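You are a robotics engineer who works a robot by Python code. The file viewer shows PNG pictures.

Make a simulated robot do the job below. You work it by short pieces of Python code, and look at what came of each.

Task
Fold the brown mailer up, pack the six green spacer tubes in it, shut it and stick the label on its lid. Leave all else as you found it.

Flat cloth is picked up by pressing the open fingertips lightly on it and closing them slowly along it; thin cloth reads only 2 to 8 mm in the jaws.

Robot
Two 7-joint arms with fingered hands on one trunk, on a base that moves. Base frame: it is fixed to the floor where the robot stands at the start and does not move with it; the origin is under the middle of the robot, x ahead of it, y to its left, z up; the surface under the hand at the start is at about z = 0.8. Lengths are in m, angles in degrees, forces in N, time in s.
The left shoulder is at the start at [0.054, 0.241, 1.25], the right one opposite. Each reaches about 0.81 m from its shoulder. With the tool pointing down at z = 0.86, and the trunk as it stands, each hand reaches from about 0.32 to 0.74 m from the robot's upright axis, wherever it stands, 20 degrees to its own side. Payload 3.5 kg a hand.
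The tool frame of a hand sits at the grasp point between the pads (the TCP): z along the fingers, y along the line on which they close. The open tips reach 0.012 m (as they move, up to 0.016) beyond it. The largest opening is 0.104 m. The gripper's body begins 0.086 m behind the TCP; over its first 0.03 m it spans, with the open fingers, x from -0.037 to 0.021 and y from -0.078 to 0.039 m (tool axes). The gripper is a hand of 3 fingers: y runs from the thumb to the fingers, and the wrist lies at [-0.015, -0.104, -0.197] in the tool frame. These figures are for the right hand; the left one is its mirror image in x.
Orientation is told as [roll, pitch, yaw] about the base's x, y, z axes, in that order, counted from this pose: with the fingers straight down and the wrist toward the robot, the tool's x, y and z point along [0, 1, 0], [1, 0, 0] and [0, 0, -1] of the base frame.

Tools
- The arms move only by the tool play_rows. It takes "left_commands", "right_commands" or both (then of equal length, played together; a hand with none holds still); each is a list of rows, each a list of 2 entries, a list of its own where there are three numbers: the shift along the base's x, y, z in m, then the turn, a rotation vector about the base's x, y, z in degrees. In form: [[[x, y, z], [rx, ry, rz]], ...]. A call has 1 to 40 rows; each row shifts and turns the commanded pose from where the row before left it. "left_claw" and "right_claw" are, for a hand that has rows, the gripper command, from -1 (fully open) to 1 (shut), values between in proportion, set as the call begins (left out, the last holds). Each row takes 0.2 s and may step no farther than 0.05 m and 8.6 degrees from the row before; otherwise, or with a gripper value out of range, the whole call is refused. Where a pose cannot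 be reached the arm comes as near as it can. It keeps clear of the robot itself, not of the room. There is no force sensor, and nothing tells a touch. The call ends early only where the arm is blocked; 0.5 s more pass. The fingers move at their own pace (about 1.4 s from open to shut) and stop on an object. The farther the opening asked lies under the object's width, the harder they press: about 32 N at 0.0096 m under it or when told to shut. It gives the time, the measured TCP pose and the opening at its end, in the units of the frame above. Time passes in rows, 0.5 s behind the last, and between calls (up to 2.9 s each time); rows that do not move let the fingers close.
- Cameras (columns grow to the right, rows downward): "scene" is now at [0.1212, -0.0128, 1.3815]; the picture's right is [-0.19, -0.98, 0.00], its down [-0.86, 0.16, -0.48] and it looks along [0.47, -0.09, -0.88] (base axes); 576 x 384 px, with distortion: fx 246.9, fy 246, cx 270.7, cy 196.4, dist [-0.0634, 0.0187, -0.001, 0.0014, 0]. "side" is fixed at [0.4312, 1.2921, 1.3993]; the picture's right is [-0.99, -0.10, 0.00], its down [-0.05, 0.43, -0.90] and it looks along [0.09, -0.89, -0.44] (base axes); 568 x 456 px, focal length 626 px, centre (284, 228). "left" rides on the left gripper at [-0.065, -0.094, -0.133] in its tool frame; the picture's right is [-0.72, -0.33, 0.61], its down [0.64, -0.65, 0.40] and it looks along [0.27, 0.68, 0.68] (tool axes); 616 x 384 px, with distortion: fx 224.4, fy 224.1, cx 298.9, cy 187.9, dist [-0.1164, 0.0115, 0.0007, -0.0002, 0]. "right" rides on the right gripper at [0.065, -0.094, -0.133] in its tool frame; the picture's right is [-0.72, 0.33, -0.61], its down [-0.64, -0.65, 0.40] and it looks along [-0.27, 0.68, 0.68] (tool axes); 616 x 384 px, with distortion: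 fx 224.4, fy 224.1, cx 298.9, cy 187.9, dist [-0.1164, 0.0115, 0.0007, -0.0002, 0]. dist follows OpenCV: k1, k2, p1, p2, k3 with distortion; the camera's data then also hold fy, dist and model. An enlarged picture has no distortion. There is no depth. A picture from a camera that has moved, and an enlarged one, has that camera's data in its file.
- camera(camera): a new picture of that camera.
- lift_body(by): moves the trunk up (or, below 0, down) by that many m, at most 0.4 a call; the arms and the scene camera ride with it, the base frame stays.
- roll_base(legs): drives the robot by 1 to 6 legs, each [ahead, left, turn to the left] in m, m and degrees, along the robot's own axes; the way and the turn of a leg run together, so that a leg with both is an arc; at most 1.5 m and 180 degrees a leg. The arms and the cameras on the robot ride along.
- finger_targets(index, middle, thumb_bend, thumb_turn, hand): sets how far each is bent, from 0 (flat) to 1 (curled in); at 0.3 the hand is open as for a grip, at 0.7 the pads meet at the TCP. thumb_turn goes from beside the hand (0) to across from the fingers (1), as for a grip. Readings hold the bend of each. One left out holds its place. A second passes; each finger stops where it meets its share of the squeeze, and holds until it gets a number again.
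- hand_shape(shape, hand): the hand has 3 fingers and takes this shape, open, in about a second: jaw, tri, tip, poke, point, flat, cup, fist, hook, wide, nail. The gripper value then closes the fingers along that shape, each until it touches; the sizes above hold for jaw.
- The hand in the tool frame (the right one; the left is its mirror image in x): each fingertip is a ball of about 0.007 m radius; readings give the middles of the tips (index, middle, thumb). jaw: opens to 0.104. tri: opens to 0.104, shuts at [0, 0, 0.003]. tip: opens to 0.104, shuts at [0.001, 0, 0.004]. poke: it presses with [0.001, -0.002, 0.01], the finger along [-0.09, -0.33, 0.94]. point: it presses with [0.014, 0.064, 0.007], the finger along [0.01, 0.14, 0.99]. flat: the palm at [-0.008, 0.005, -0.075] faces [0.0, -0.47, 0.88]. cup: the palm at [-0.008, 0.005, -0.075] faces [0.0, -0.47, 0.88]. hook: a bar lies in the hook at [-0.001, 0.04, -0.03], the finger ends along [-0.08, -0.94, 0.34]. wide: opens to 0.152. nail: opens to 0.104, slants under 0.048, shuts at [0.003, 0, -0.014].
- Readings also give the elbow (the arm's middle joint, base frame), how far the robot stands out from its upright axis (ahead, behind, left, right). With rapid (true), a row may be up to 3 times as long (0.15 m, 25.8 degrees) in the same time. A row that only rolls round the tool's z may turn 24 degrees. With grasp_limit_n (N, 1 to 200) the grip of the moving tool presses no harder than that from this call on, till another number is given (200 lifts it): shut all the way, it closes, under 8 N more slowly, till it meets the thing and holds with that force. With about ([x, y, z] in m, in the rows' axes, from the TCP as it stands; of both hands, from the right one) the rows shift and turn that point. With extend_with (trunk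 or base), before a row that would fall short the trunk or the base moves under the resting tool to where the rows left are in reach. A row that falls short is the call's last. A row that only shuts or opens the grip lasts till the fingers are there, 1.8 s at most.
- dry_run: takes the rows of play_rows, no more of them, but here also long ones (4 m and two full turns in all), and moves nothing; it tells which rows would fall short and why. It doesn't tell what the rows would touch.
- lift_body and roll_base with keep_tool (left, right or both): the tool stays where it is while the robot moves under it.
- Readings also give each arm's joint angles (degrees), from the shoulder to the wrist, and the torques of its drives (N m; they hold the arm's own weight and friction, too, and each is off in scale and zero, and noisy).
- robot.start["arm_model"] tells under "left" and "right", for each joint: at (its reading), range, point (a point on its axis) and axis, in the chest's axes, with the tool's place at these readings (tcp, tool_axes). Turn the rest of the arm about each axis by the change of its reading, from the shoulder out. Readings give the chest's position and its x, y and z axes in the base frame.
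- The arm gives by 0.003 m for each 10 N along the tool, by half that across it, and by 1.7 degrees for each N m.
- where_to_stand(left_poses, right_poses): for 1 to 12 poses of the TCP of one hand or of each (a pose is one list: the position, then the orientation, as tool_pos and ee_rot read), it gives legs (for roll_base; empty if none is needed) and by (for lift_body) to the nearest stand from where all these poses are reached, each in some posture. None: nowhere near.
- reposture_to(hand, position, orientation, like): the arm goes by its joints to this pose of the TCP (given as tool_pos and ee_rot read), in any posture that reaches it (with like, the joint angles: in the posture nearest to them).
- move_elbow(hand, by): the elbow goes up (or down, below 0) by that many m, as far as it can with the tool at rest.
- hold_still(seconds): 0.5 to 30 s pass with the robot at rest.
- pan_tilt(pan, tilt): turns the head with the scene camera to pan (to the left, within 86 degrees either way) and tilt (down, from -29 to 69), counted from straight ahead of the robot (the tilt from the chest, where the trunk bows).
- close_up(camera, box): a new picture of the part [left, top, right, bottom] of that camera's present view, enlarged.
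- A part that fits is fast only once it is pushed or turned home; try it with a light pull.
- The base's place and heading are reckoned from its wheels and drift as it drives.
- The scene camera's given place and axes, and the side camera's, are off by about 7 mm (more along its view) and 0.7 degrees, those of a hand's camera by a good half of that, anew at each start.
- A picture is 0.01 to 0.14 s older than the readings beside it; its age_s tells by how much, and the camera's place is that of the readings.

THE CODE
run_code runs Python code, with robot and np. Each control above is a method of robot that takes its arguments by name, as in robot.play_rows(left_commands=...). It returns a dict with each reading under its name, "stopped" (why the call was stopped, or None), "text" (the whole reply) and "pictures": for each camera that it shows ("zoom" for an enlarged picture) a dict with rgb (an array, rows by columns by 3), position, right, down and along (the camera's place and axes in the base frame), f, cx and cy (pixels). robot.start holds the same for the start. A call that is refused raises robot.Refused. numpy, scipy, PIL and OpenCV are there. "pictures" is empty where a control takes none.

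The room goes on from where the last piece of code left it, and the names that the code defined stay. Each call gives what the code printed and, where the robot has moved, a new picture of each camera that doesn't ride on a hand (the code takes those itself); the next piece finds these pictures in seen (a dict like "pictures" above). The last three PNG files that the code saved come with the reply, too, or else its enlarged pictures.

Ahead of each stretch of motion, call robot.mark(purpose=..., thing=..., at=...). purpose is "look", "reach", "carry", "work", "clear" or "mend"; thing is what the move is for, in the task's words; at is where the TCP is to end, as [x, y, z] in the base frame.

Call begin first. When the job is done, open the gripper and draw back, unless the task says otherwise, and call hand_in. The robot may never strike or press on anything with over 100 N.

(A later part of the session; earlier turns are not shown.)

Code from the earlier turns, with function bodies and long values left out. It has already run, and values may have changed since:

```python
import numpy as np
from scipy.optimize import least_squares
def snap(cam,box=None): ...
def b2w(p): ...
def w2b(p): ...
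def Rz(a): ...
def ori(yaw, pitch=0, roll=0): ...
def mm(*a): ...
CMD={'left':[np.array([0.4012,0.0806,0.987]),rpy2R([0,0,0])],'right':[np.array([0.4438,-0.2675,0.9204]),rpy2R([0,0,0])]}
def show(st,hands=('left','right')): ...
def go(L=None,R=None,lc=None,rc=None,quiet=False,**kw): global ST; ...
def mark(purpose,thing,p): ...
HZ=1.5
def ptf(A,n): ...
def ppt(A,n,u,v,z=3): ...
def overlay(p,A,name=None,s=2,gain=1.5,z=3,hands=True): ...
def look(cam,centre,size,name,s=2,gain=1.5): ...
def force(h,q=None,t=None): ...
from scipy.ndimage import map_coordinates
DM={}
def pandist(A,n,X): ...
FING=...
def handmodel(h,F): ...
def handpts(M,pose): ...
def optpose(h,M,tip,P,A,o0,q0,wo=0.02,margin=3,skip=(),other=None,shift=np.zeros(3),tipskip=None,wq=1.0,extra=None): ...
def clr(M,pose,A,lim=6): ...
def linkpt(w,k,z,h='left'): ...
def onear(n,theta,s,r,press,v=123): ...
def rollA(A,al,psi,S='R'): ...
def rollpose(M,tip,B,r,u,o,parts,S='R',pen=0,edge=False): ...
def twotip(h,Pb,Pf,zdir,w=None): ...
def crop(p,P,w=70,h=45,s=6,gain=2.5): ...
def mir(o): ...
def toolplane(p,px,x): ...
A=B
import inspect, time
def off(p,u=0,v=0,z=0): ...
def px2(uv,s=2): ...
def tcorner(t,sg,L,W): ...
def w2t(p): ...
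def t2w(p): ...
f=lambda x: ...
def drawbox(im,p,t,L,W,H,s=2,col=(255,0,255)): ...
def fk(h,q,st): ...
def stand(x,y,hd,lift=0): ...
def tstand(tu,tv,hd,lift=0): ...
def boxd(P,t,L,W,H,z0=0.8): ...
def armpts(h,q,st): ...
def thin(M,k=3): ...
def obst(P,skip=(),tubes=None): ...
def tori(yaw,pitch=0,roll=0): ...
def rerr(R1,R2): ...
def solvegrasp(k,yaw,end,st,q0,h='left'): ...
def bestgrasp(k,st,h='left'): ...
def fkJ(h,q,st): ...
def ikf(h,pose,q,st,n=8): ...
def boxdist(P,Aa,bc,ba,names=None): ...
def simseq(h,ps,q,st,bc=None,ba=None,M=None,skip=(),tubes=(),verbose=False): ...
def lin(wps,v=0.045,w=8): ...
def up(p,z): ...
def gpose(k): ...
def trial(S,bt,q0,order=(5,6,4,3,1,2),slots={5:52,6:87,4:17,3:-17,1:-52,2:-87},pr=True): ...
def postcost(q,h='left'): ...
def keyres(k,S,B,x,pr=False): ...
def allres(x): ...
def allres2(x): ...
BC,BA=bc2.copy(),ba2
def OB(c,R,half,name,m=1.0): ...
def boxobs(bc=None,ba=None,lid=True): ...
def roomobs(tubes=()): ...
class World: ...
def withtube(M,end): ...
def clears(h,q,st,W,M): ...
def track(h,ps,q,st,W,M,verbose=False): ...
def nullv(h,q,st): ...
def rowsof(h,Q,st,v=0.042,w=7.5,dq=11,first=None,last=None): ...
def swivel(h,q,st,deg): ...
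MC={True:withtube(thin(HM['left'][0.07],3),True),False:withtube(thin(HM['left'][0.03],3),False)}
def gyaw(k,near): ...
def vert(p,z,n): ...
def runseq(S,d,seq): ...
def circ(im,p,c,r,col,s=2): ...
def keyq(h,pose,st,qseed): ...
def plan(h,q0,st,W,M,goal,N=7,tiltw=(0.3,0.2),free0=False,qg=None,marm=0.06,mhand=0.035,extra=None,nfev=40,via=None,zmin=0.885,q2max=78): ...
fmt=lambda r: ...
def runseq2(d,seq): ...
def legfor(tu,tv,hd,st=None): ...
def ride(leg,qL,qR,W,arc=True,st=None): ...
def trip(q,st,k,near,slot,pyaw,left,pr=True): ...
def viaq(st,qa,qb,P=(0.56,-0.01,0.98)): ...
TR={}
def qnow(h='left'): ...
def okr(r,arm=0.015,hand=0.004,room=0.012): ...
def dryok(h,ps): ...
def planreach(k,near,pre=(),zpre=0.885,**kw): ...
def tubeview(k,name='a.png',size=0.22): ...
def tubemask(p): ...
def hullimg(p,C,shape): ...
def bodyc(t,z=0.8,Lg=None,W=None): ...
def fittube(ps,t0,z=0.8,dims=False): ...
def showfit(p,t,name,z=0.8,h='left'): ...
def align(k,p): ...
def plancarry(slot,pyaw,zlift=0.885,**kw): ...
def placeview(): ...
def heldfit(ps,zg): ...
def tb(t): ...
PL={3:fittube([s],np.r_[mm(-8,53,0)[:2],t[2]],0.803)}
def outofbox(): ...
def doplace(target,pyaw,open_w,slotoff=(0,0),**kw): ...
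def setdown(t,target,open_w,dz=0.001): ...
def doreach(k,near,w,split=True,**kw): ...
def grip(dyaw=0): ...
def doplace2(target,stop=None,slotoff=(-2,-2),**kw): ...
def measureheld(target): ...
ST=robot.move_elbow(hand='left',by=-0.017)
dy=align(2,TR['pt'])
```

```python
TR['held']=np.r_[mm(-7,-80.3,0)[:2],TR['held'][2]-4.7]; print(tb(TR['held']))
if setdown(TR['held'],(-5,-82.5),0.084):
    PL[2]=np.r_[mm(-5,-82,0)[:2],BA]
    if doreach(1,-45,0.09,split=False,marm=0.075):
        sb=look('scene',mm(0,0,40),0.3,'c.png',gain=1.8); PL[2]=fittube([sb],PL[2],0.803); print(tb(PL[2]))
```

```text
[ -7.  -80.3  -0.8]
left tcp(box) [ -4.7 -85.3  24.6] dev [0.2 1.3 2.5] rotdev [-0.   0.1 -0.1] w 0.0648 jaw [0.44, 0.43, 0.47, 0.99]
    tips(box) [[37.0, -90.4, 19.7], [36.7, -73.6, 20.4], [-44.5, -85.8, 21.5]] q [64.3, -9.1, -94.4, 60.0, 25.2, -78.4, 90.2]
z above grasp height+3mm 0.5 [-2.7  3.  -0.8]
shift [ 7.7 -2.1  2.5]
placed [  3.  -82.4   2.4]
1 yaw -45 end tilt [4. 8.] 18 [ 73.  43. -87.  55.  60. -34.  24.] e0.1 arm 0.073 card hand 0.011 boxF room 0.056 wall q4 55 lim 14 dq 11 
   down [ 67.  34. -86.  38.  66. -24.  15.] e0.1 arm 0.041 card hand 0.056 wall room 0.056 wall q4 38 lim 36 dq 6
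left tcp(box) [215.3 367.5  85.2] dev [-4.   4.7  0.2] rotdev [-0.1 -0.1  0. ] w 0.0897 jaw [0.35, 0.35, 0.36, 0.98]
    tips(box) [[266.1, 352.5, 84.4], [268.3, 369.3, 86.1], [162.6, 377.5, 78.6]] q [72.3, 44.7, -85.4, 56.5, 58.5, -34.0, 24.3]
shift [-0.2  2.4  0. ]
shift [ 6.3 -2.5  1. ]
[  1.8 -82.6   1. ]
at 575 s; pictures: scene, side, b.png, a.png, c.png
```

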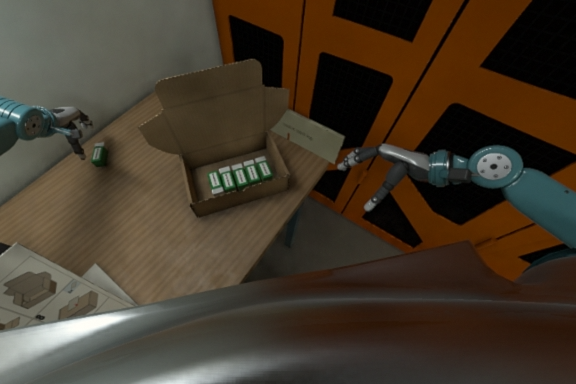

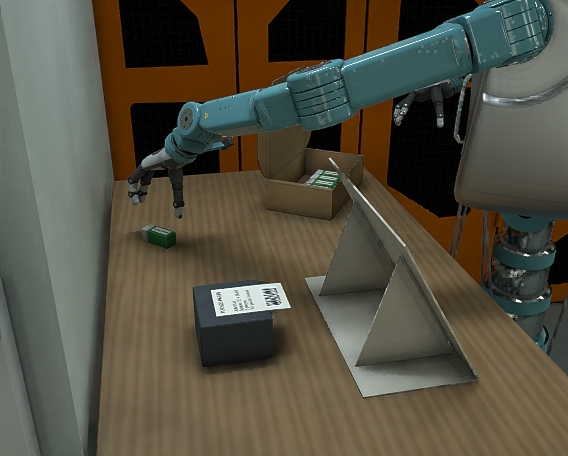

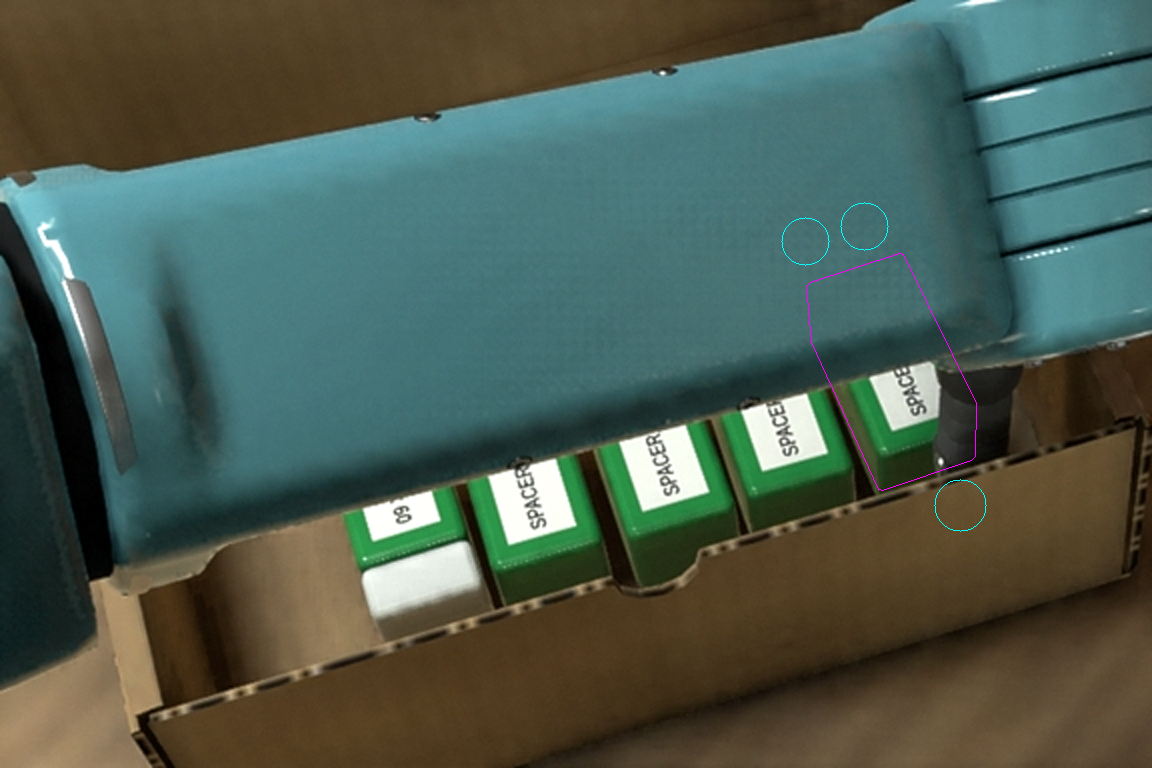

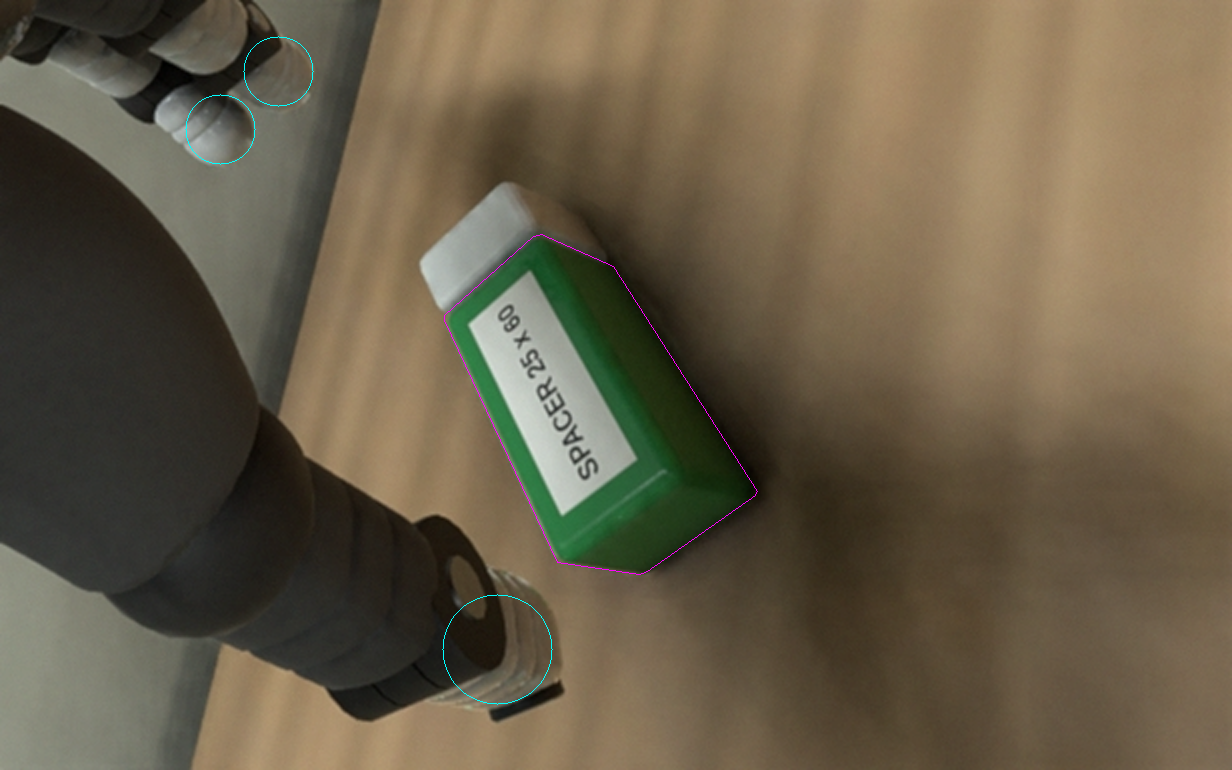

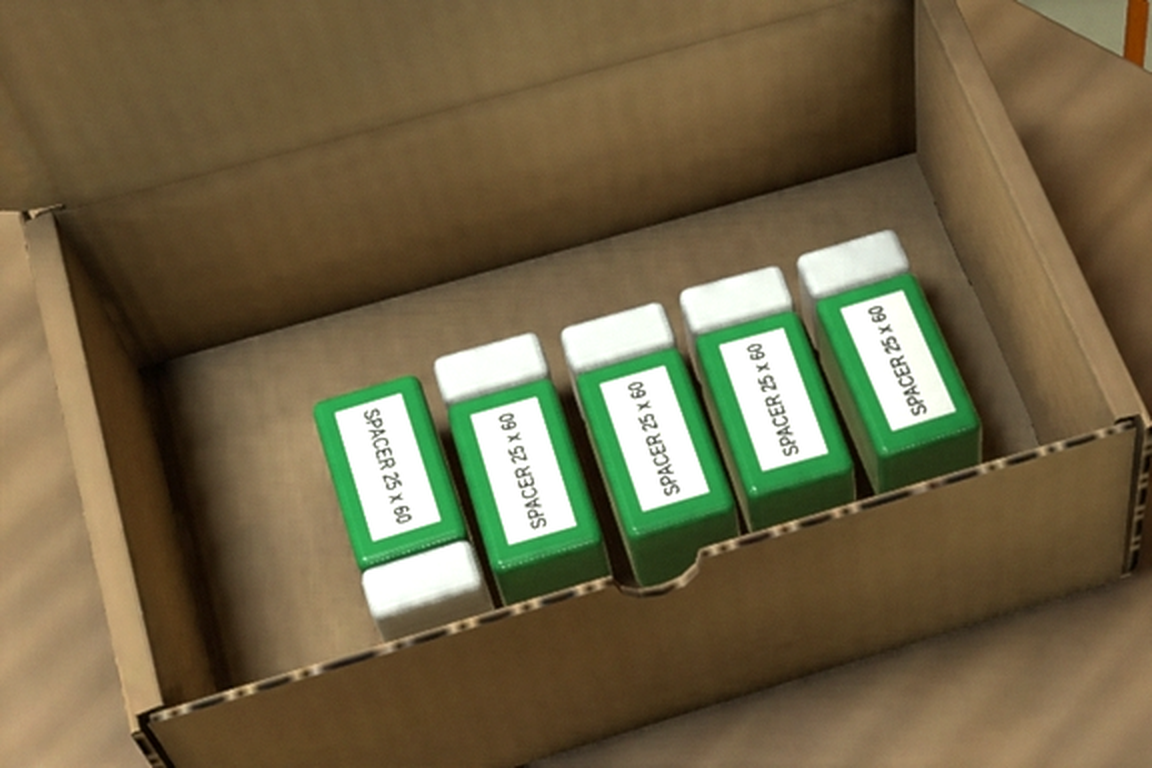

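```python
dy=align(1,TR['pt']); print(grip(dy))
plancarry((-6,87),0,marm=0.075)
W=World(roomobs()+boxobs()); qa=TR['qa']
for d in (0,-10,-20,10,20):
    q=swivel('left',qa,ST,d); qb,r,_=track('left',TR['pd'],q,ST,W,MC[True]); print(d,q.round(0),(fk('left',q,ST)[2][3]-fk('left',qa,ST)[2][3]).round(3),fmt(r))
```

```text
shift [-0.2  2.4  0. ]
CMD corr [-4.1  2.8 -0. ] yaw 0.0
left tcp(box) [224.9 364.9  21.8] dev [5.7 2.2 1.8] rotdev [-0.1 -0.1 -0. ] w 0.067 jaw [0.44, 0.43, 0.45, 0.99]
    tips(box) [[264.5, 352.7, 20.0], [268.5, 368.7, 22.1], [184.4, 373.0, 15.9]] q [66.4, 33.1, -82.9, 34.5, 68.6, -24.7, 9.0]
True
carry 15 [ 76.  25. -97. 110.  28. -94.  95.] e0.1 arm 0.046 card hand 0.023 boxlid room 0.062 wall q4 42 lim 21 dq 10 
   down [  67.   21. -103.   97.   19.  -84.   99.] e0.1 arm 0.026 card hand 0.013 boxF room 0.230 card q4 97 lim 24 dq 4
0 [ 76.  25. -97. 110.  28. -94.  95.] [0. 0. 0.] e0.1 arm 0.026 card hand 0.013 boxF room 0.230 card q4 97 lim 24 dq 4
-10 [  81.   24. -103.  110.   32.  -92.   99.] [ 0.006 -0.007  0.021] e0.1 arm 0.046 card hand 0.013 boxF room 0.230 card q4 97 lim 26 dq 4
-20 [  86.   23. -109.  110.   35.  -89.  104.] [ 0.01  -0.015  0.043] e0.0 arm 0.067 card hand 0.013 boxF room 0.230 card q4 97 lim 29 dq 4
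10 [ 71.  25. -91. 110.  25. -96.  91.] [-0.008  0.005 -0.021] e0.1 arm 0.008 card hand 0.013 boxF room 0.230 card q4 97 lim 22 dq 4
20 [ 66.  25. -85. 110.  21. -98.  86.] [-0.017  0.009 -0.041] e0.1 arm -0.008 card hand 0.013 boxF room 0.230 card q4 97 lim 21 dq 4
at 578 s; pictures: scene, side
```

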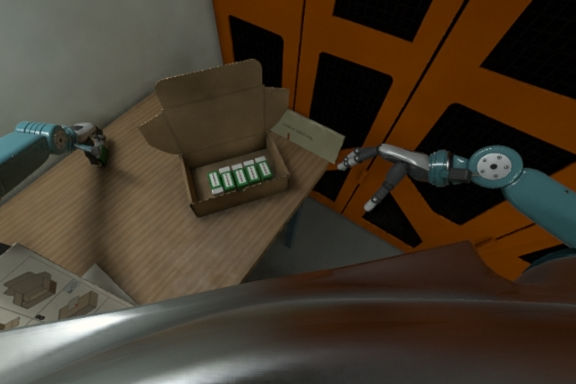

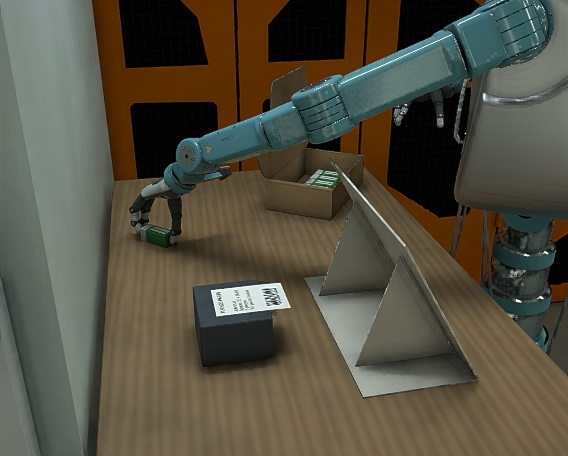

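```python
q=swivel('left',qnow(),ST,-30); dz=fk('left',q,ST)[2][3][2]-fk('left',qnow(),ST)[2][3][2]; print(q.round(0),dz)
mark('carry','green spacer tube',TR['pd'][-1][0])
ST=robot.move_elbow(hand='left',by=round(float(dz),3)); print(ST['left_joint angles'],ST['stopped'])
ok=doplace2((-4,89),slotoff=(-2,-2),marm=0.075); print(ok)
```

```text
[  73.   33. -106.   35.   84.  -19.   13.] 0.018339404236308532
[72.2, 32.7, -102.9, 34.4, 81.9, -19.4, 12.6] None
carry 15 [ 78.  25. -99. 110.  29. -93.  97.] e0.1 arm 0.066 card hand 0.023 boxlid room 0.062 wall q4 42 lim 20 dq 11 
   down [  68.   21. -105.   97.   20.  -83.  101.] e0.1 arm 0.033 card hand 0.013 boxF room 0.230 card q4 97 lim 25 dq 4
NOT OK
False
at 579 s; pictures: scene, side
```

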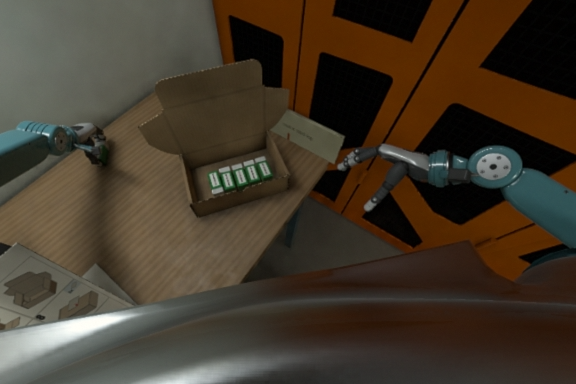

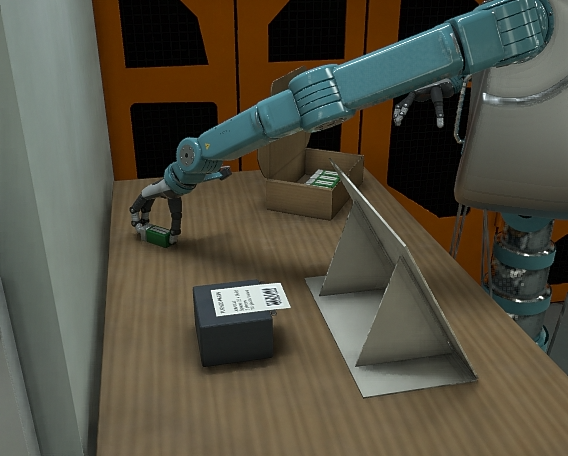

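```python
mark('carry','green spacer tube',TR['pd'][-1][0])
if dryok('left',TR['cs']+TR['pd']):
    go(L=TR['cs']); print(measureheld((-4,89)))
```

```text
left tcp(box) [  0.3  84.  122.7] dev [ 6.6 -0.9  0.9] rotdev [-0.1  0.   0.1] w 0.0638 jaw [0.44, 0.44, 0.47, 0.99]
    tips(box) [[41.0, 79.5, 121.0], [41.3, 95.3, 123.5], [-41.0, 84.9, 116.9]] q [79.0, 25.2, -98.3, 109.9, 30.7, -93.3, 96.1]
[  69.   22. -105.   98.   20.  -84.  100.] e0.1 arm 0.030 card hand 0.013 boxF room 0.230 card q4 98 lim 24 dq 4
shift [ 0.5 -0.4  2.3]
shift [ 4.2 -2.2  3.7]
held [ 1.1 85.8  2.4] [ 5.3 85.1  3.8] -0.4
False
at 582 s; pictures: scene, side, a.png, c.png
```

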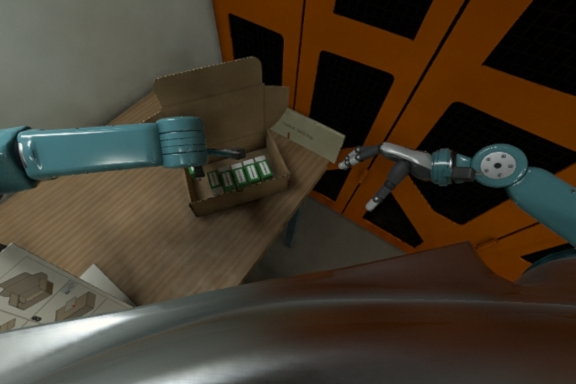

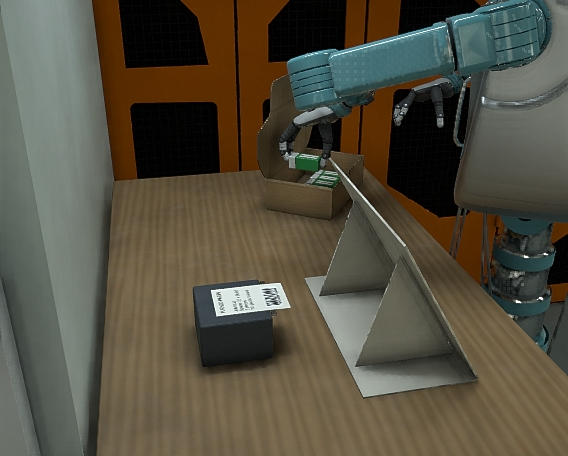

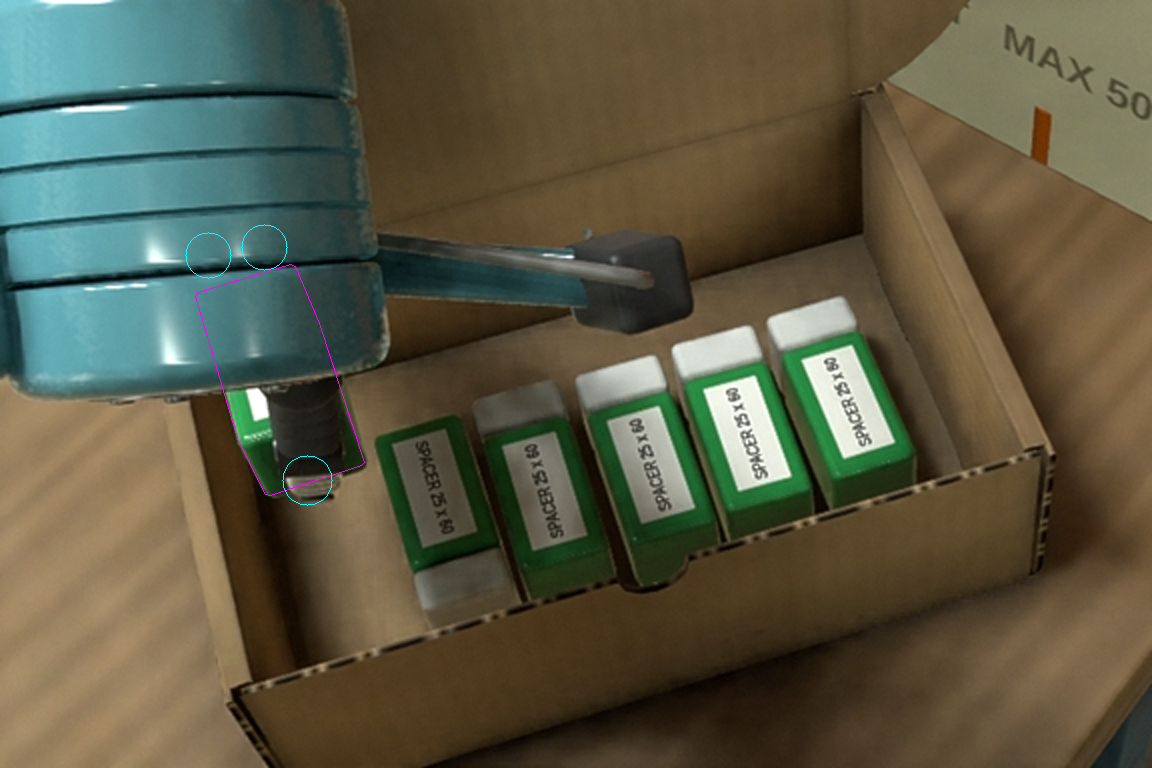

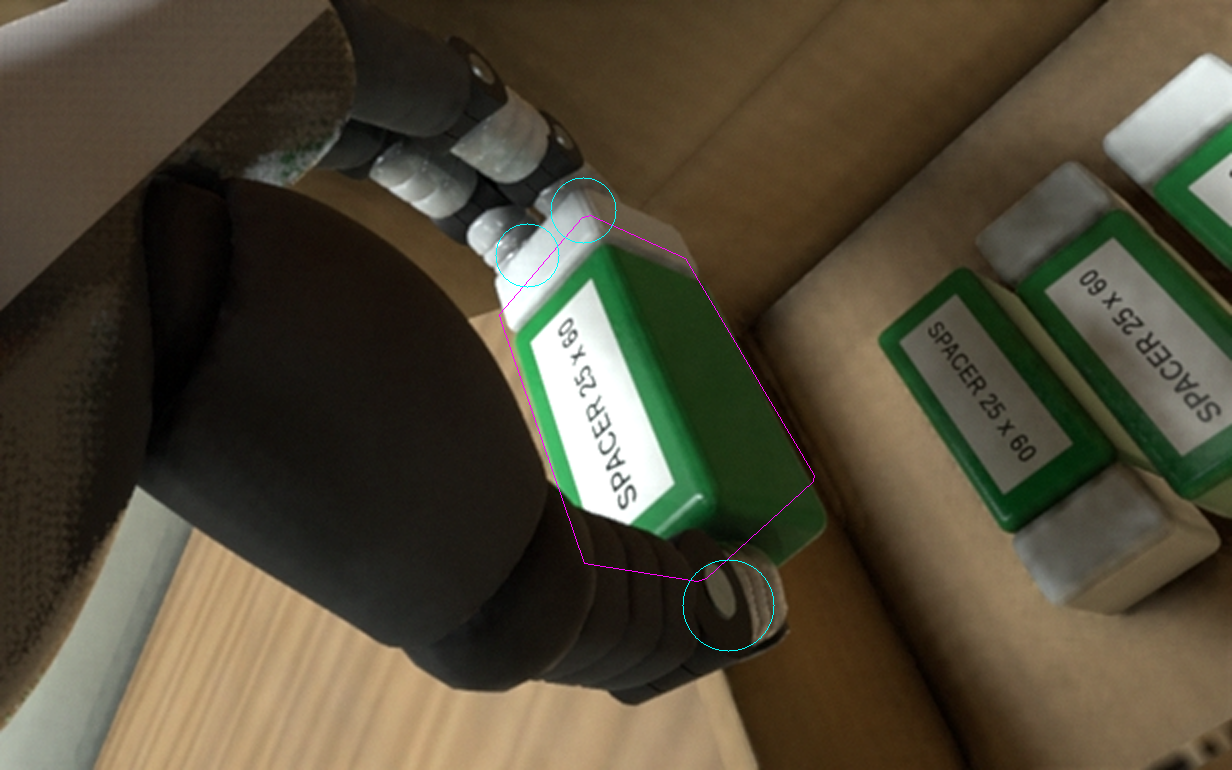

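```python
TR['held']=np.r_[mm(-0.5,85.8,0)[:2],BA+1.8]
setdown(TR['held'],(-4,90.5),0.084); show(ST,['left']); print(ST['left_elbow'])
pq=snap('left'); overlay(pq,A,'a.png',gain=1.8);
```

```text
left tcp(box) [-2.6 91.3 24.9] dev [7.2 1.6 0.8] rotdev [-0.1 -0.1 -0.1] w 0.0638 jaw [0.44, 0.44, 0.47, 0.99]
    tips(box) [[38.0, 85.3, 23.3], [38.8, 101.1, 25.8], [-43.8, 93.6, 19.0]] q [70.5, 23.5, -105.8, 99.7, 20.2, -82.0, 99.5]
z above grasp height+3mm 1.5 [-2.6  1.2  2.3]
shift [ 11.5 -18.4 -13.9]
placed [ 12.3  76.1 -13.9]
left tcp(box) [-2.7 91.1 25. ] dev [7.  1.4 0.9] rotdev [-0.1 -0.1 -0.1] w 0.0843 jaw [0.38, 0.38, 0.38, 0.98]
    tips(box) [[47.1, 84.2, 24.1], [47.1, 100.9, 26.1], [-53.2, 93.2, 18.7]] q [70.5, 23.5, -105.8, 99.7, 20.2, -82.0, 99.5]
[0.4691, 0.2264, 1.1235]
at 585 s; pictures: scene, side, b.png, a.png
```

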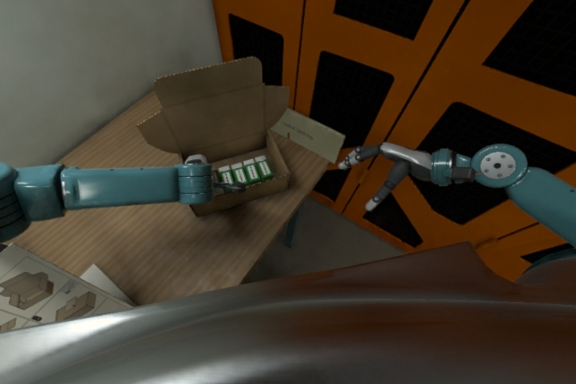

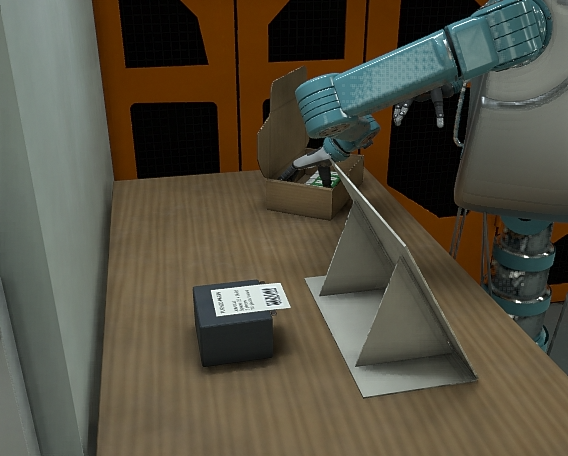

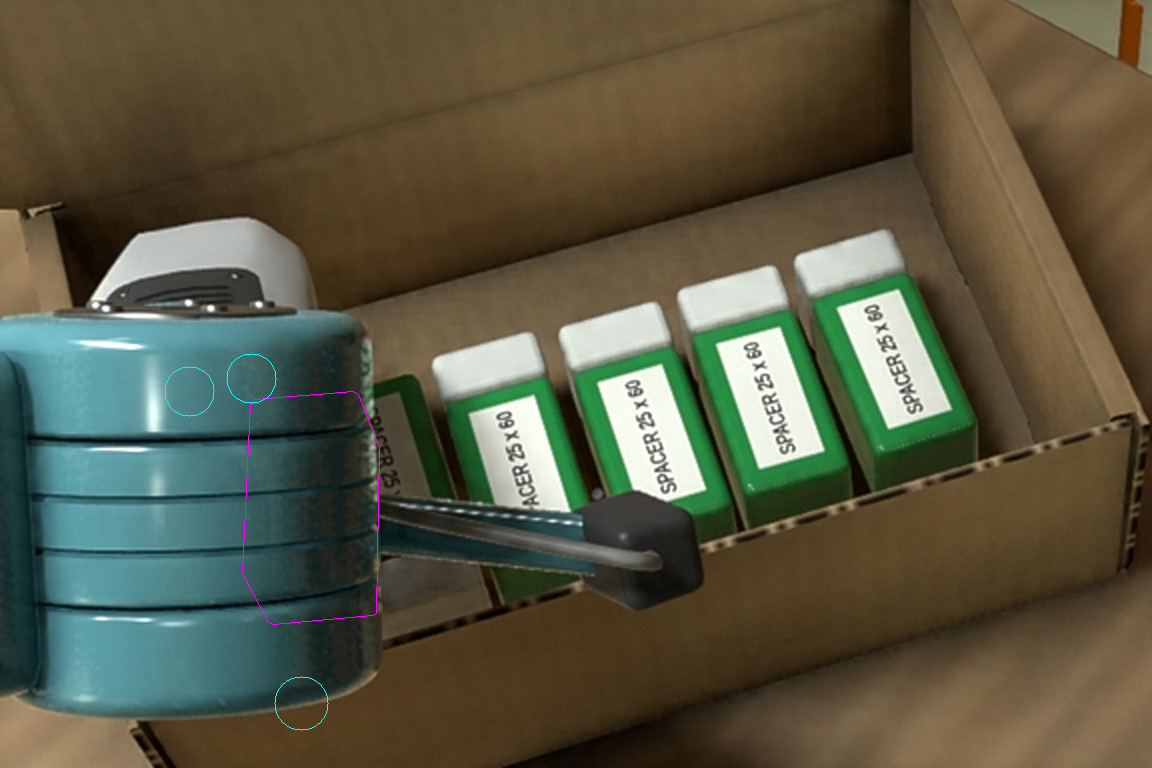

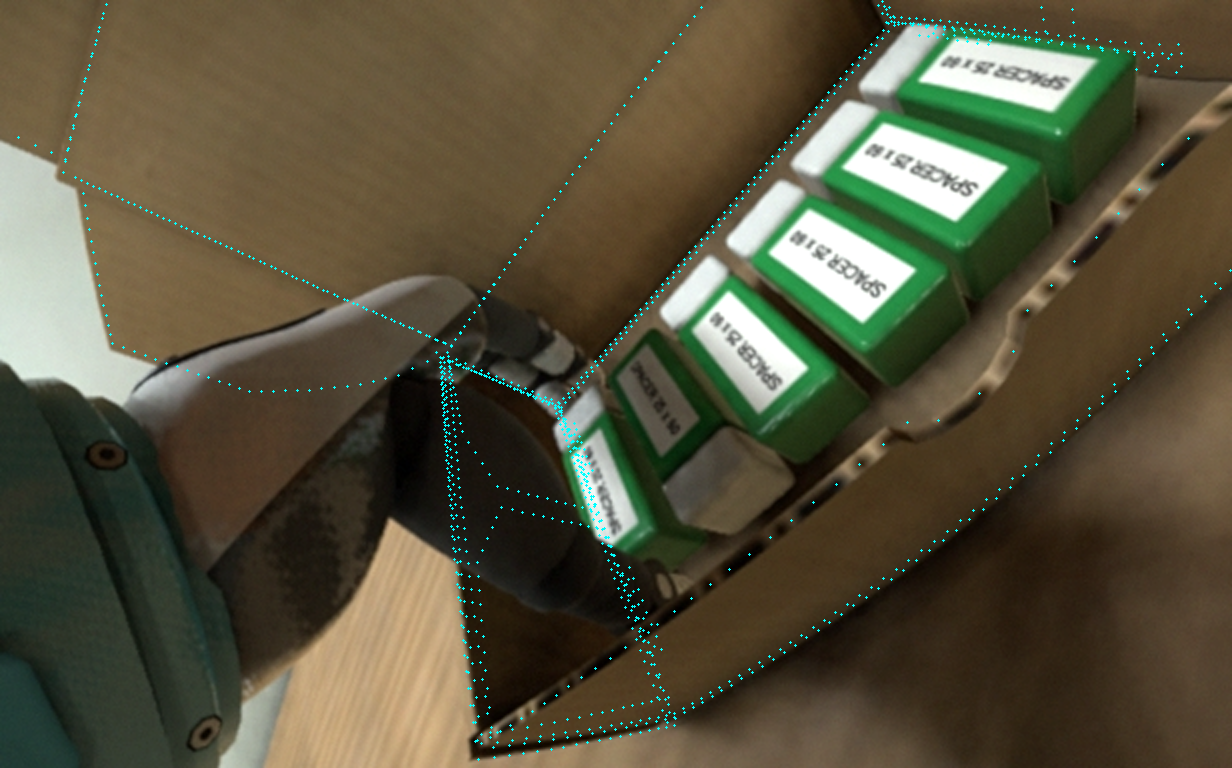

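```python
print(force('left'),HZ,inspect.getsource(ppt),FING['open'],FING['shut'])
def AA(**k): B=dict(A); B.update(k); return B
for th in (0,50,90):
    B=AA(lid=th,tuck=110 if th==50 else 90,dL=90)
    print(th,[ (n,ppt(B,n,*q).round(1).tolist()) for n,q in (('lid',(151.5,0)),('lid',(305.4,0)),('tuck',(372,0)),('dL',(219.7,178)),('dL',(276.5,178)))])
print([(n,ppt(A,n,*q).round(1).tolist()) for n,q in (('F',(-151.3,50)),('sL',(0,201.5)),('iL',(0,210)),('iL',(0,275)))])
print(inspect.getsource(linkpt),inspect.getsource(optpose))
```

```text
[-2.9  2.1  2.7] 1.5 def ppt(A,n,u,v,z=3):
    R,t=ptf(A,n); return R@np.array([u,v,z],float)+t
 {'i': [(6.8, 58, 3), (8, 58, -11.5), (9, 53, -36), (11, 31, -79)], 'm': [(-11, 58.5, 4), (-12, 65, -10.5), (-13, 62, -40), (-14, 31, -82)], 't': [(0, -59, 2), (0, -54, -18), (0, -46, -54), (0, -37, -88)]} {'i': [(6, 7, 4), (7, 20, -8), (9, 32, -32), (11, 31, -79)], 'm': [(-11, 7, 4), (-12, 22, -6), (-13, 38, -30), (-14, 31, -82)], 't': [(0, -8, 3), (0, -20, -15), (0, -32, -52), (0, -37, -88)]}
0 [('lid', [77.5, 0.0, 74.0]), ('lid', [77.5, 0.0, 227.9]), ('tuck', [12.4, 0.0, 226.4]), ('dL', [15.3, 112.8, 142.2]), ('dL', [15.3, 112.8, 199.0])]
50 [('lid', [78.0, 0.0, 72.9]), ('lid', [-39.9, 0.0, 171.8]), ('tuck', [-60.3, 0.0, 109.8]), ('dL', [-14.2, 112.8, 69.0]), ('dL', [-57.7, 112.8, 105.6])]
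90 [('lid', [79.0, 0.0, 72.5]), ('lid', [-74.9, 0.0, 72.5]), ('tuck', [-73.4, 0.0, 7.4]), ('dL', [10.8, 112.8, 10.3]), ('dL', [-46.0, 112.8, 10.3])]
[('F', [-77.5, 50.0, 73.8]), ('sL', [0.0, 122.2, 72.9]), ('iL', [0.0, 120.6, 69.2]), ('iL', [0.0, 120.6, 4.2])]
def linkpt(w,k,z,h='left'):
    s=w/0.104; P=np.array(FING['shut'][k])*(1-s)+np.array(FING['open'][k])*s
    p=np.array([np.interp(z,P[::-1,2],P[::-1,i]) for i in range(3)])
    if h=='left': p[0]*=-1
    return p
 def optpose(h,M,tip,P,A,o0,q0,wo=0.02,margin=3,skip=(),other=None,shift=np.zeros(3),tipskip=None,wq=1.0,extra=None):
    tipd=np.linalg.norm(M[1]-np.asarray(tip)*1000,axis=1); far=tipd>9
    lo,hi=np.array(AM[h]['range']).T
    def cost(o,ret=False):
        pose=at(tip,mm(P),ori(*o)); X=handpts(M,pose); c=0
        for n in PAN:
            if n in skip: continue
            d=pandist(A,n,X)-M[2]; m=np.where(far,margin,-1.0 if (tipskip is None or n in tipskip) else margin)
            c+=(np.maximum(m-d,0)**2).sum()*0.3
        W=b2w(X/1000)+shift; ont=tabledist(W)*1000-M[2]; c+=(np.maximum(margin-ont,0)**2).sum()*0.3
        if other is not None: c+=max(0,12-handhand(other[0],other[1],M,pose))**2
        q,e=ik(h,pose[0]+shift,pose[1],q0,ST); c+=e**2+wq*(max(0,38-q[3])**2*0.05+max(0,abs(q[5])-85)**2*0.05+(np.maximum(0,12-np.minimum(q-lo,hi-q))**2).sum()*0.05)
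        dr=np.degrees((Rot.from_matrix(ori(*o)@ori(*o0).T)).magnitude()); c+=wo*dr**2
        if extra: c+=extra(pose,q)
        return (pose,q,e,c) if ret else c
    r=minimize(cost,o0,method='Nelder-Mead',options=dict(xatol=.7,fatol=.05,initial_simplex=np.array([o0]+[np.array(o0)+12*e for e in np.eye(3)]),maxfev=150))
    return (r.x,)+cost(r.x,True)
at 585 s; pictures: none, as the robot has not moved
```

```python
def bstand(u,v,hd,lift=0): p=b2w(np.array([u,v,0])/1000); return stand(p[0],p[1],BA+hd,lift)
print((w2b(np.r_[ST['robot x, y, heading'][:2],0.8])*1000).round(0),ST['robot x, y, heading'][2]-BA, w2t(b2w(np.array([-0.448,0,0]))))
SC=bstand(-448,0,0)
def bp(x): return (mm(x[:3]),ori(*x[3:6]))
def mirror(p): 
    b=w2b(p[0]); return (b2w(b*[1,-1,1]),Rz(BA)@np.diag([1,-1,1])@Rz(-BA)@p[1]@np.diag([-1,1,1]))
def pcoord(B,n,X): R,t=ptf(B,n); return (X-t)@R
def tipsb(h,w,pose): 
    T=np.array([linkpt(w,k,z,h) for k,z in (('i',4),('m',4),('t',3))]); return w2b(pose[0]+T@pose[1].T/1000)*1000
PHI=[0,25,50,75,100]
def resA(x,w,pr=False):
    M=handmodel('left',w); o=[]; s_t,d_t=x[-2:]; X6=x[:-2].reshape(-1,6); th=M[0]=='thumb'; fi=(M[0]=='index')|(M[0]=='middle')
    for ph,xx in zip(PHI,X6):
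        B=AA(dL=ph); pose=bp(xx); X=handpts(M,pose); T=tipsb('left',w,pose); c=pcoord(B,'dL',T[2]); f=pcoord(B,'lid',T[:2]); j=np.argmin(f[:,2])
        dd=pandist(B,'dL',X)-M[2]; dl=pandist(B,'lid',X)-M[2]; dt=pandist(B,'tuck',X)-M[2]; tipd=np.linalg.norm(X-T[2],axis=1)
        o+=[np.r_[(c[0]-151.5-s_t)*.5,(c[1]-114.3-d_t)*.5,(c[2]+8.2)*2,(f[j,2]-10.5)*1.5,max(0,f[j,0]-151.5-144),max(0,110-(f[j,0]-151.5)),max(0,f[j,1]-102),max(0,65-f[j,1]),
            max(0,-0.5-dd[th].min())*2,max(0,6-dd[~th].min()),max(0,-0.3-dl[fi].min())*2,max(0,6-dl[~fi].min()),max(0,5-dt.min())]]
        p,R=pose; wr=w2b(p+R@np.array([0.015,-0.104,-0.197]))*1000; sh=np.array([-395,240,452]); L=np.linalg.norm(wr-sh)
        o+=[[max(0,L-520)*0.1,max(0,130-wr[1])*0.1,(xx[4]-5)*0.03,xx[5]*0.02]]
        if pr: print(ph,xx.round(0),'thumb',(c-[151.5,114.3,0]).round(0),'fing',(f-[151.5,0,0]).round(0).tolist(),'wrist',wr.round(0),round(L),clr(M,pose,B,6))
    o+=[np.diff(X6[:,3:],axis=0).ravel()*0.05,np.diff(X6[:,3:],2,axis=0).ravel()*0.15,[(s_t-108)*0.15,(d_t-50)*0.6]]
    return np.concatenate(o)
SOLA={}
for w in (0.035,0.045,0.055):
    x0=np.r_[np.ravel([[78,133,192,-107,0,-10],[68,130,192,-90,0,-10],[56,124,192,-70,0,-10],[48,112,192,-50,0,-10],[46,100,192,-30,0,-10]]),108,50]
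    s=least_squares(resA,x0,args=(w,),diff_step=None,x_scale=1,max_nfev=60,jac=lambda x,w:np.array([(resA(x+e*0.05,w)-resA(x-e*0.05,w))/0.1 for e in np.eye(len(x))]).T); print('w',w,s.cost); resA(s.x,w,True); SOLA[w]=s.x
```

```text
[-493.   56.    0.] -8.8 [ 0.0625 -0.0327  0.8   ]
w 0.035 347.7235848622615
0 [  74.  130.  210. -124.   12.   11.] thumb [128.  35.  -8.] fing [[136.0, 113.0, 24.0], [139.0, 104.0, 10.0]] wrist [136. 261. 379.] 536 {'middle/lid': 0.0, 'middle/tuck': 5.0, 'thumb/dL': -0.2, 'middle/dL': 5.9}
25 [  65.  130.  211. -107.   19.    9.] thumb [127.  37.  -8.] fing [[141.0, 108.0, 28.0], [143.0, 103.0, 11.0]] wrist [ 96. 288. 365.] 501 {'middle/lid': 1.2, 'middle/tuck': 2.8, 'thumb/dL': -0.2}
50 [ 55. 125. 213. -86.  19.   3.] thumb [129.  41.  -8.] fing [[143.0, 100.0, 29.0], [144.0, 102.0, 12.0]] wrist [ 46. 287. 367.] 452 {'middle/lid': 0.9, 'middle/tuck': 0.2, 'thumb/dL': -0.0}
75 [ 53. 111. 205. -68.   4. -12.] thumb [127.  40.  -8.] fing [[131.0, 86.0, 25.0], [126.0, 92.0, 9.0]] wrist [ 62. 240. 387.] 462 {'middle/lid': -7.8, 'palm/tuck': -3.9, 'index/tuck': -0.3, 'middle/tuck': -3.9, 'thumb/dL': 0.1}
100 [ 53.  97. 196. -55. -17. -30.] thumb [127.  40.  -8.] fing [[115.0, 74.0, 20.0], [106.0, 84.0, 9.0]] wrist [114. 203. 383.] 515 {'index/lid': -8.2, 'middle/lid': -7.4, 'palm/tuck': 4.3, 'index/tuck': 3.1, 'thumb/dL': -0.6}
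w 0.045 173.0831966899847
0 [  74.  134.  207. -119.    8.   20.] thumb [127.  45.  -8.] fing [[132.0, 110.0, 25.0], [137.0, 102.0, 10.0]] wrist [ 90. 272. 382.] 491 {'middle/lid': 0.4, 'thumb/dL': -0.7}
25 [ 63. 132. 208. -99.  10.  28.] thumb [127.  47.  -9.] fing [[133.0, 103.0, 26.0], [141.0, 102.0, 11.0]] wrist [  3. 275. 369.] 408 {'middle/lid': 0.5, 'middle/tuck': 5.0, 'thumb/dL': -0.8}
50 [ 54. 121. 207. -82.   8.  31.] thumb [126.  45.  -8.] fing [[131.0, 92.0, 26.0], [139.0, 95.0, 11.0]] wrist [-54. 236. 366.] 352 {'middle/lid': 1.0, 'middle/tuck': 4.3, 'thumb/dL': -0.7}
75 [ 47. 107. 204. -71.   2.  15.] thumb [126.  45.  -8.] fing [[126.0, 77.0, 28.0], [130.0, 83.0, 12.0]] wrist [-24. 201. 393.] 378 {'middle/lid': 0.0, 'middle/tuck': 1.3, 'thumb/dL': 0.0}
100 [ 50.  93. 199. -53. -13. -39.] thumb [129.  47.  -8.] fing [[120.0, 66.0, 19.0], [109.0, 75.0, 10.0]] wrist [117. 230. 362.] 520 {'index/lid': -8.0, 'middle/lid': -7.4, 'index/tuck': 3.3, 'thumb/dL': 0.0}
w 0.055 674.3731155129411
0 [  74.  138.  197. -115.    8.   10.] thumb [116.  54.  -8.] fing [[123.0, 109.0, 26.0], [125.0, 102.0, 11.0]] wrist [112. 262. 378.] 513 {'middle/lid': 0.6, 'middle/tuck': 4.6, 'thumb/dL': -0.8}
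25 [ 64. 132. 194. -93.   5. -16.] thumb [115.  54.  -8.] fing [[122.0, 99.0, 26.0], [117.0, 97.0, 9.0]] wrist [139. 248. 370.] 541 {'middle/lid': -8.2, 'palm/tuck': -4.1, 'index/tuck': -5.5, 'middle/tuck': -5.5, 'thumb/dL': -0.2}
50 [ 54. 123. 196. -75.   6. -32.] thumb [116.  54.  -8.] fing [[127.0, 89.0, 25.0], [117.0, 91.0, 10.0]] wrist [136. 270. 343.] 542 {'index/lid': -2.5, 'middle/lid': -7.8, 'palm/tuck': 3.3, 'index/tuck': -8.6, 'middle/tuck': 5.6, 'thumb/dL': -0.0}
75 [ 49. 108. 190. -60.   1. -45.] thumb [113.  53.  -8.] fing [[118.0, 75.0, 21.0], [106.0, 80.0, 10.0]] wrist [127. 275. 315.] 540 {'index/lid': -8.2, 'middle/lid': -7.5, 'index/tuck': -0.2, 'thumb/dL': -0.2}
100 [ 46.  89. 192. -49.   2. -56.] thumb [116.  57.  -8.] fing [[123.0, 59.0, 18.0], [108.0, 64.0, 10.0]] wrist [105. 282. 288.] 528 {'index/lid': -8.0, 'middle/lid': -7.4, 'index/tuck': 4.2, 'thumb/dL': -0.0}
at 585 s; pictures: none, as the robot has not moved
```

```python
def sgd(B,n,X,side):
    """distance to a panel, negative on the wrong side (side +1: stay on the inner face, -1: on the outer)"""
    R,t=ptf(B,n); q=(X-t)@R; lo,D=DM[n]; d=map_coordinates(D,((q[:,:2]-lo)*2).T,order=1,mode='constant',cval=150); z=(q[:,2]-1.5)*side-1.5
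    return np.where((d<0.3)&(z<0),z,np.hypot(d,np.maximum(np.abs(q[:,2]-1.5)-1.5,0)))
def resA(x,w,pr=False):
    M=handmodel('left',w); o=[]; s_t,d_t=x[-2:]; X6=x[:-2].reshape(-1,6); th=M[0]=='thumb'; fi=(M[0]=='index')|(M[0]=='middle')
    for ph,xx in zip(PHI,X6):
        B=AA(dL=ph); pose=bp(xx); X=handpts(M,pose); T=tipsb('left',w,pose); c=pcoord(B,'dL',T[2]); f=pcoord(B,'lid',T[:2]); j=1
        dd=np.where(th,sgd(B,'dL',X,-1),pandist(B,'dL',X))-M[2]; dl=sgd(B,'lid',X,1)-M[2]; dt=sgd(B,'tuck',X,1)-M[2]
        o+=[np.r_[(c[0]-151.5-s_t)*.5,(c[1]-114.3-d_t)*.5,(c[2]+8.2)*2,(f[j,2]-10.5)*1.5,max(0,f[j,0]-151.5-144),max(0,100-(f[j,0]-151.5)),max(0,f[j,1]-102),max(0,55-f[j,1]),
            np.maximum(0,-0.5-dd[th]),np.maximum(0,6-dd[~th])*.5,np.maximum(0,-0.3-dl[fi]),np.maximum(0,6-dl[~fi])*.5,np.maximum(0,5-dt)*.5]]
        p,R=pose; wr=w2b(p+R@np.array([0.015,-0.104,-0.197]))*1000; sh=np.array([-395,240,452]); L=np.linalg.norm(wr-sh)
        o+=[[max(0,L-520)*0.1,max(0,330-L)*0.1,max(0,130-wr[1])*0.1,(xx[4]-5)*0.03,xx[5]*0.02]]
        if pr: print(ph,xx.round(0),'thumb',(c-[151.5,114.3,0]).round(0),'fing',(f-[151.5,0,0]).round(0).tolist(),'wrist',wr.round(0),round(L),clr(M,pose,B,6))
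    o+=[np.diff(X6[:,3:],axis=0).ravel()*0.05,np.diff(X6[:,3:],2,axis=0).ravel()*0.15,[(s_t-108)*0.15,(d_t-50)*0.6]]
    return np.concatenate(o)
def nj(f,h=0.05): return lambda x,*a: np.array([(f(x+e*h,*a)-f(x-e*h,*a))/(2*h) for e in np.eye(len(x))]).T
t0=time.time()
for w in (0.045,0.052):
    x0=np.r_[np.ravel([[74,134,200,-117,8,20],[63,132,200,-99,10,25],[54,121,200,-82,8,28],[45,107,198,-66,4,25],[40,93,196,-50,0,25]]),118,50]
    s=least_squares(resA,x0,args=(w,),max_nfev=50,jac=nj(resA)); print('w',w,s.cost); resA(s.x,w,True); SOLA[w]=s.x
print(time.time()-t0)
```

```text
w 0.045 5.437851549181698
0 [  74.  134.  191. -119.    9.   10.] thumb [110.  45.  -8.] fing [[117.0, 111.0, 25.0], [119.0, 103.0, 10.0]] wrist [120. 259. 370.] 522 {'middle/lid': 0.4, 'palm/tuck': 4.7, 'middle/tuck': 5.4, 'thumb/dL': -0.6}
25 [ 63. 133. 191. -99.  10.  13.] thumb [110.  47.  -8.] fing [[117.0, 104.0, 27.0], [121.0, 102.0, 11.0]] wrist [ 53. 271. 366.] 457 {'middle/lid': 0.5, 'thumb/dL': -0.6}
50 [ 53. 123. 191. -80.  10.  18.] thumb [110.  47.  -8.] fing [[117.0, 93.0, 27.0], [122.0, 97.0, 11.0]] wrist [-15. 249. 363.] 391 {'middle/lid': 0.6, 'middle/tuck': 4.7, 'thumb/dL': -0.6}
75 [ 47. 108. 190. -66.   9.  24.] thumb [109.  46.  -8.] fing [[115.0, 79.0, 25.0], [122.0, 87.0, 11.0]] wrist [-67. 203. 357.] 344 {'middle/lid': -0.2, 'middle/tuck': 4.5, 'thumb/dL': -0.6}
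100 [ 45.  90. 190. -59.   9.  31.] thumb [109.  47.  -8.] fing [[114.0, 63.0, 23.0], [123.0, 71.0, 11.0]] wrist [-98. 154. 350.] 326 {'middle/lid': -0.6, 'middle/tuck': 5.0, 'thumb/dL': -0.0}
w 0.052 3.509020172098238
0 [  74.  136.  194. -117.   14.   11.] thumb [109.  50.  -8.] fing [[123.0, 109.0, 26.0], [126.0, 102.0, 11.0]] wrist [119. 279. 358.] 524 {'middle/lid': 0.6, 'middle/tuck': 4.6, 'thumb/dL': -0.8}
25 [ 62. 131. 193. -97.  14.  13.] thumb [109.  49.  -8.] fing [[122.0, 100.0, 28.0], [126.0, 98.0, 11.0]] wrist [ 51. 281. 358.] 458 {'middle/lid': 0.6, 'middle/tuck': 4.6, 'thumb/dL': -0.6}
50 [ 52. 122. 192. -80.  12.  17.] thumb [109.  49.  -8.] fing [[120.0, 88.0, 27.0], [125.0, 92.0, 11.0]] wrist [-15. 255. 358.] 392 {'middle/lid': 0.7, 'middle/tuck': 4.1, 'thumb/dL': -0.7}
75 [ 46. 106. 191. -67.  11.  22.] thumb [109.  48.  -8.] fing [[118.0, 74.0, 25.0], [124.0, 81.0, 11.0]] wrist [-64. 208. 356.] 346 {'middle/lid': 0.1, 'middle/tuck': 4.3, 'thumb/dL': -0.6}
100 [ 44.  86. 190. -60.   9.  28.] thumb [109.  50.  -8.] fing [[115.0, 56.0, 24.0], [123.0, 64.0, 11.0]] wrist [-92. 160. 352.] 329 {'middle/lid': -0.4, 'middle/tuck': 4.9, 'thumb/dL': 0.0}
26.903225898742676
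at 585 s; pictures: none, as the robot has not moved
```

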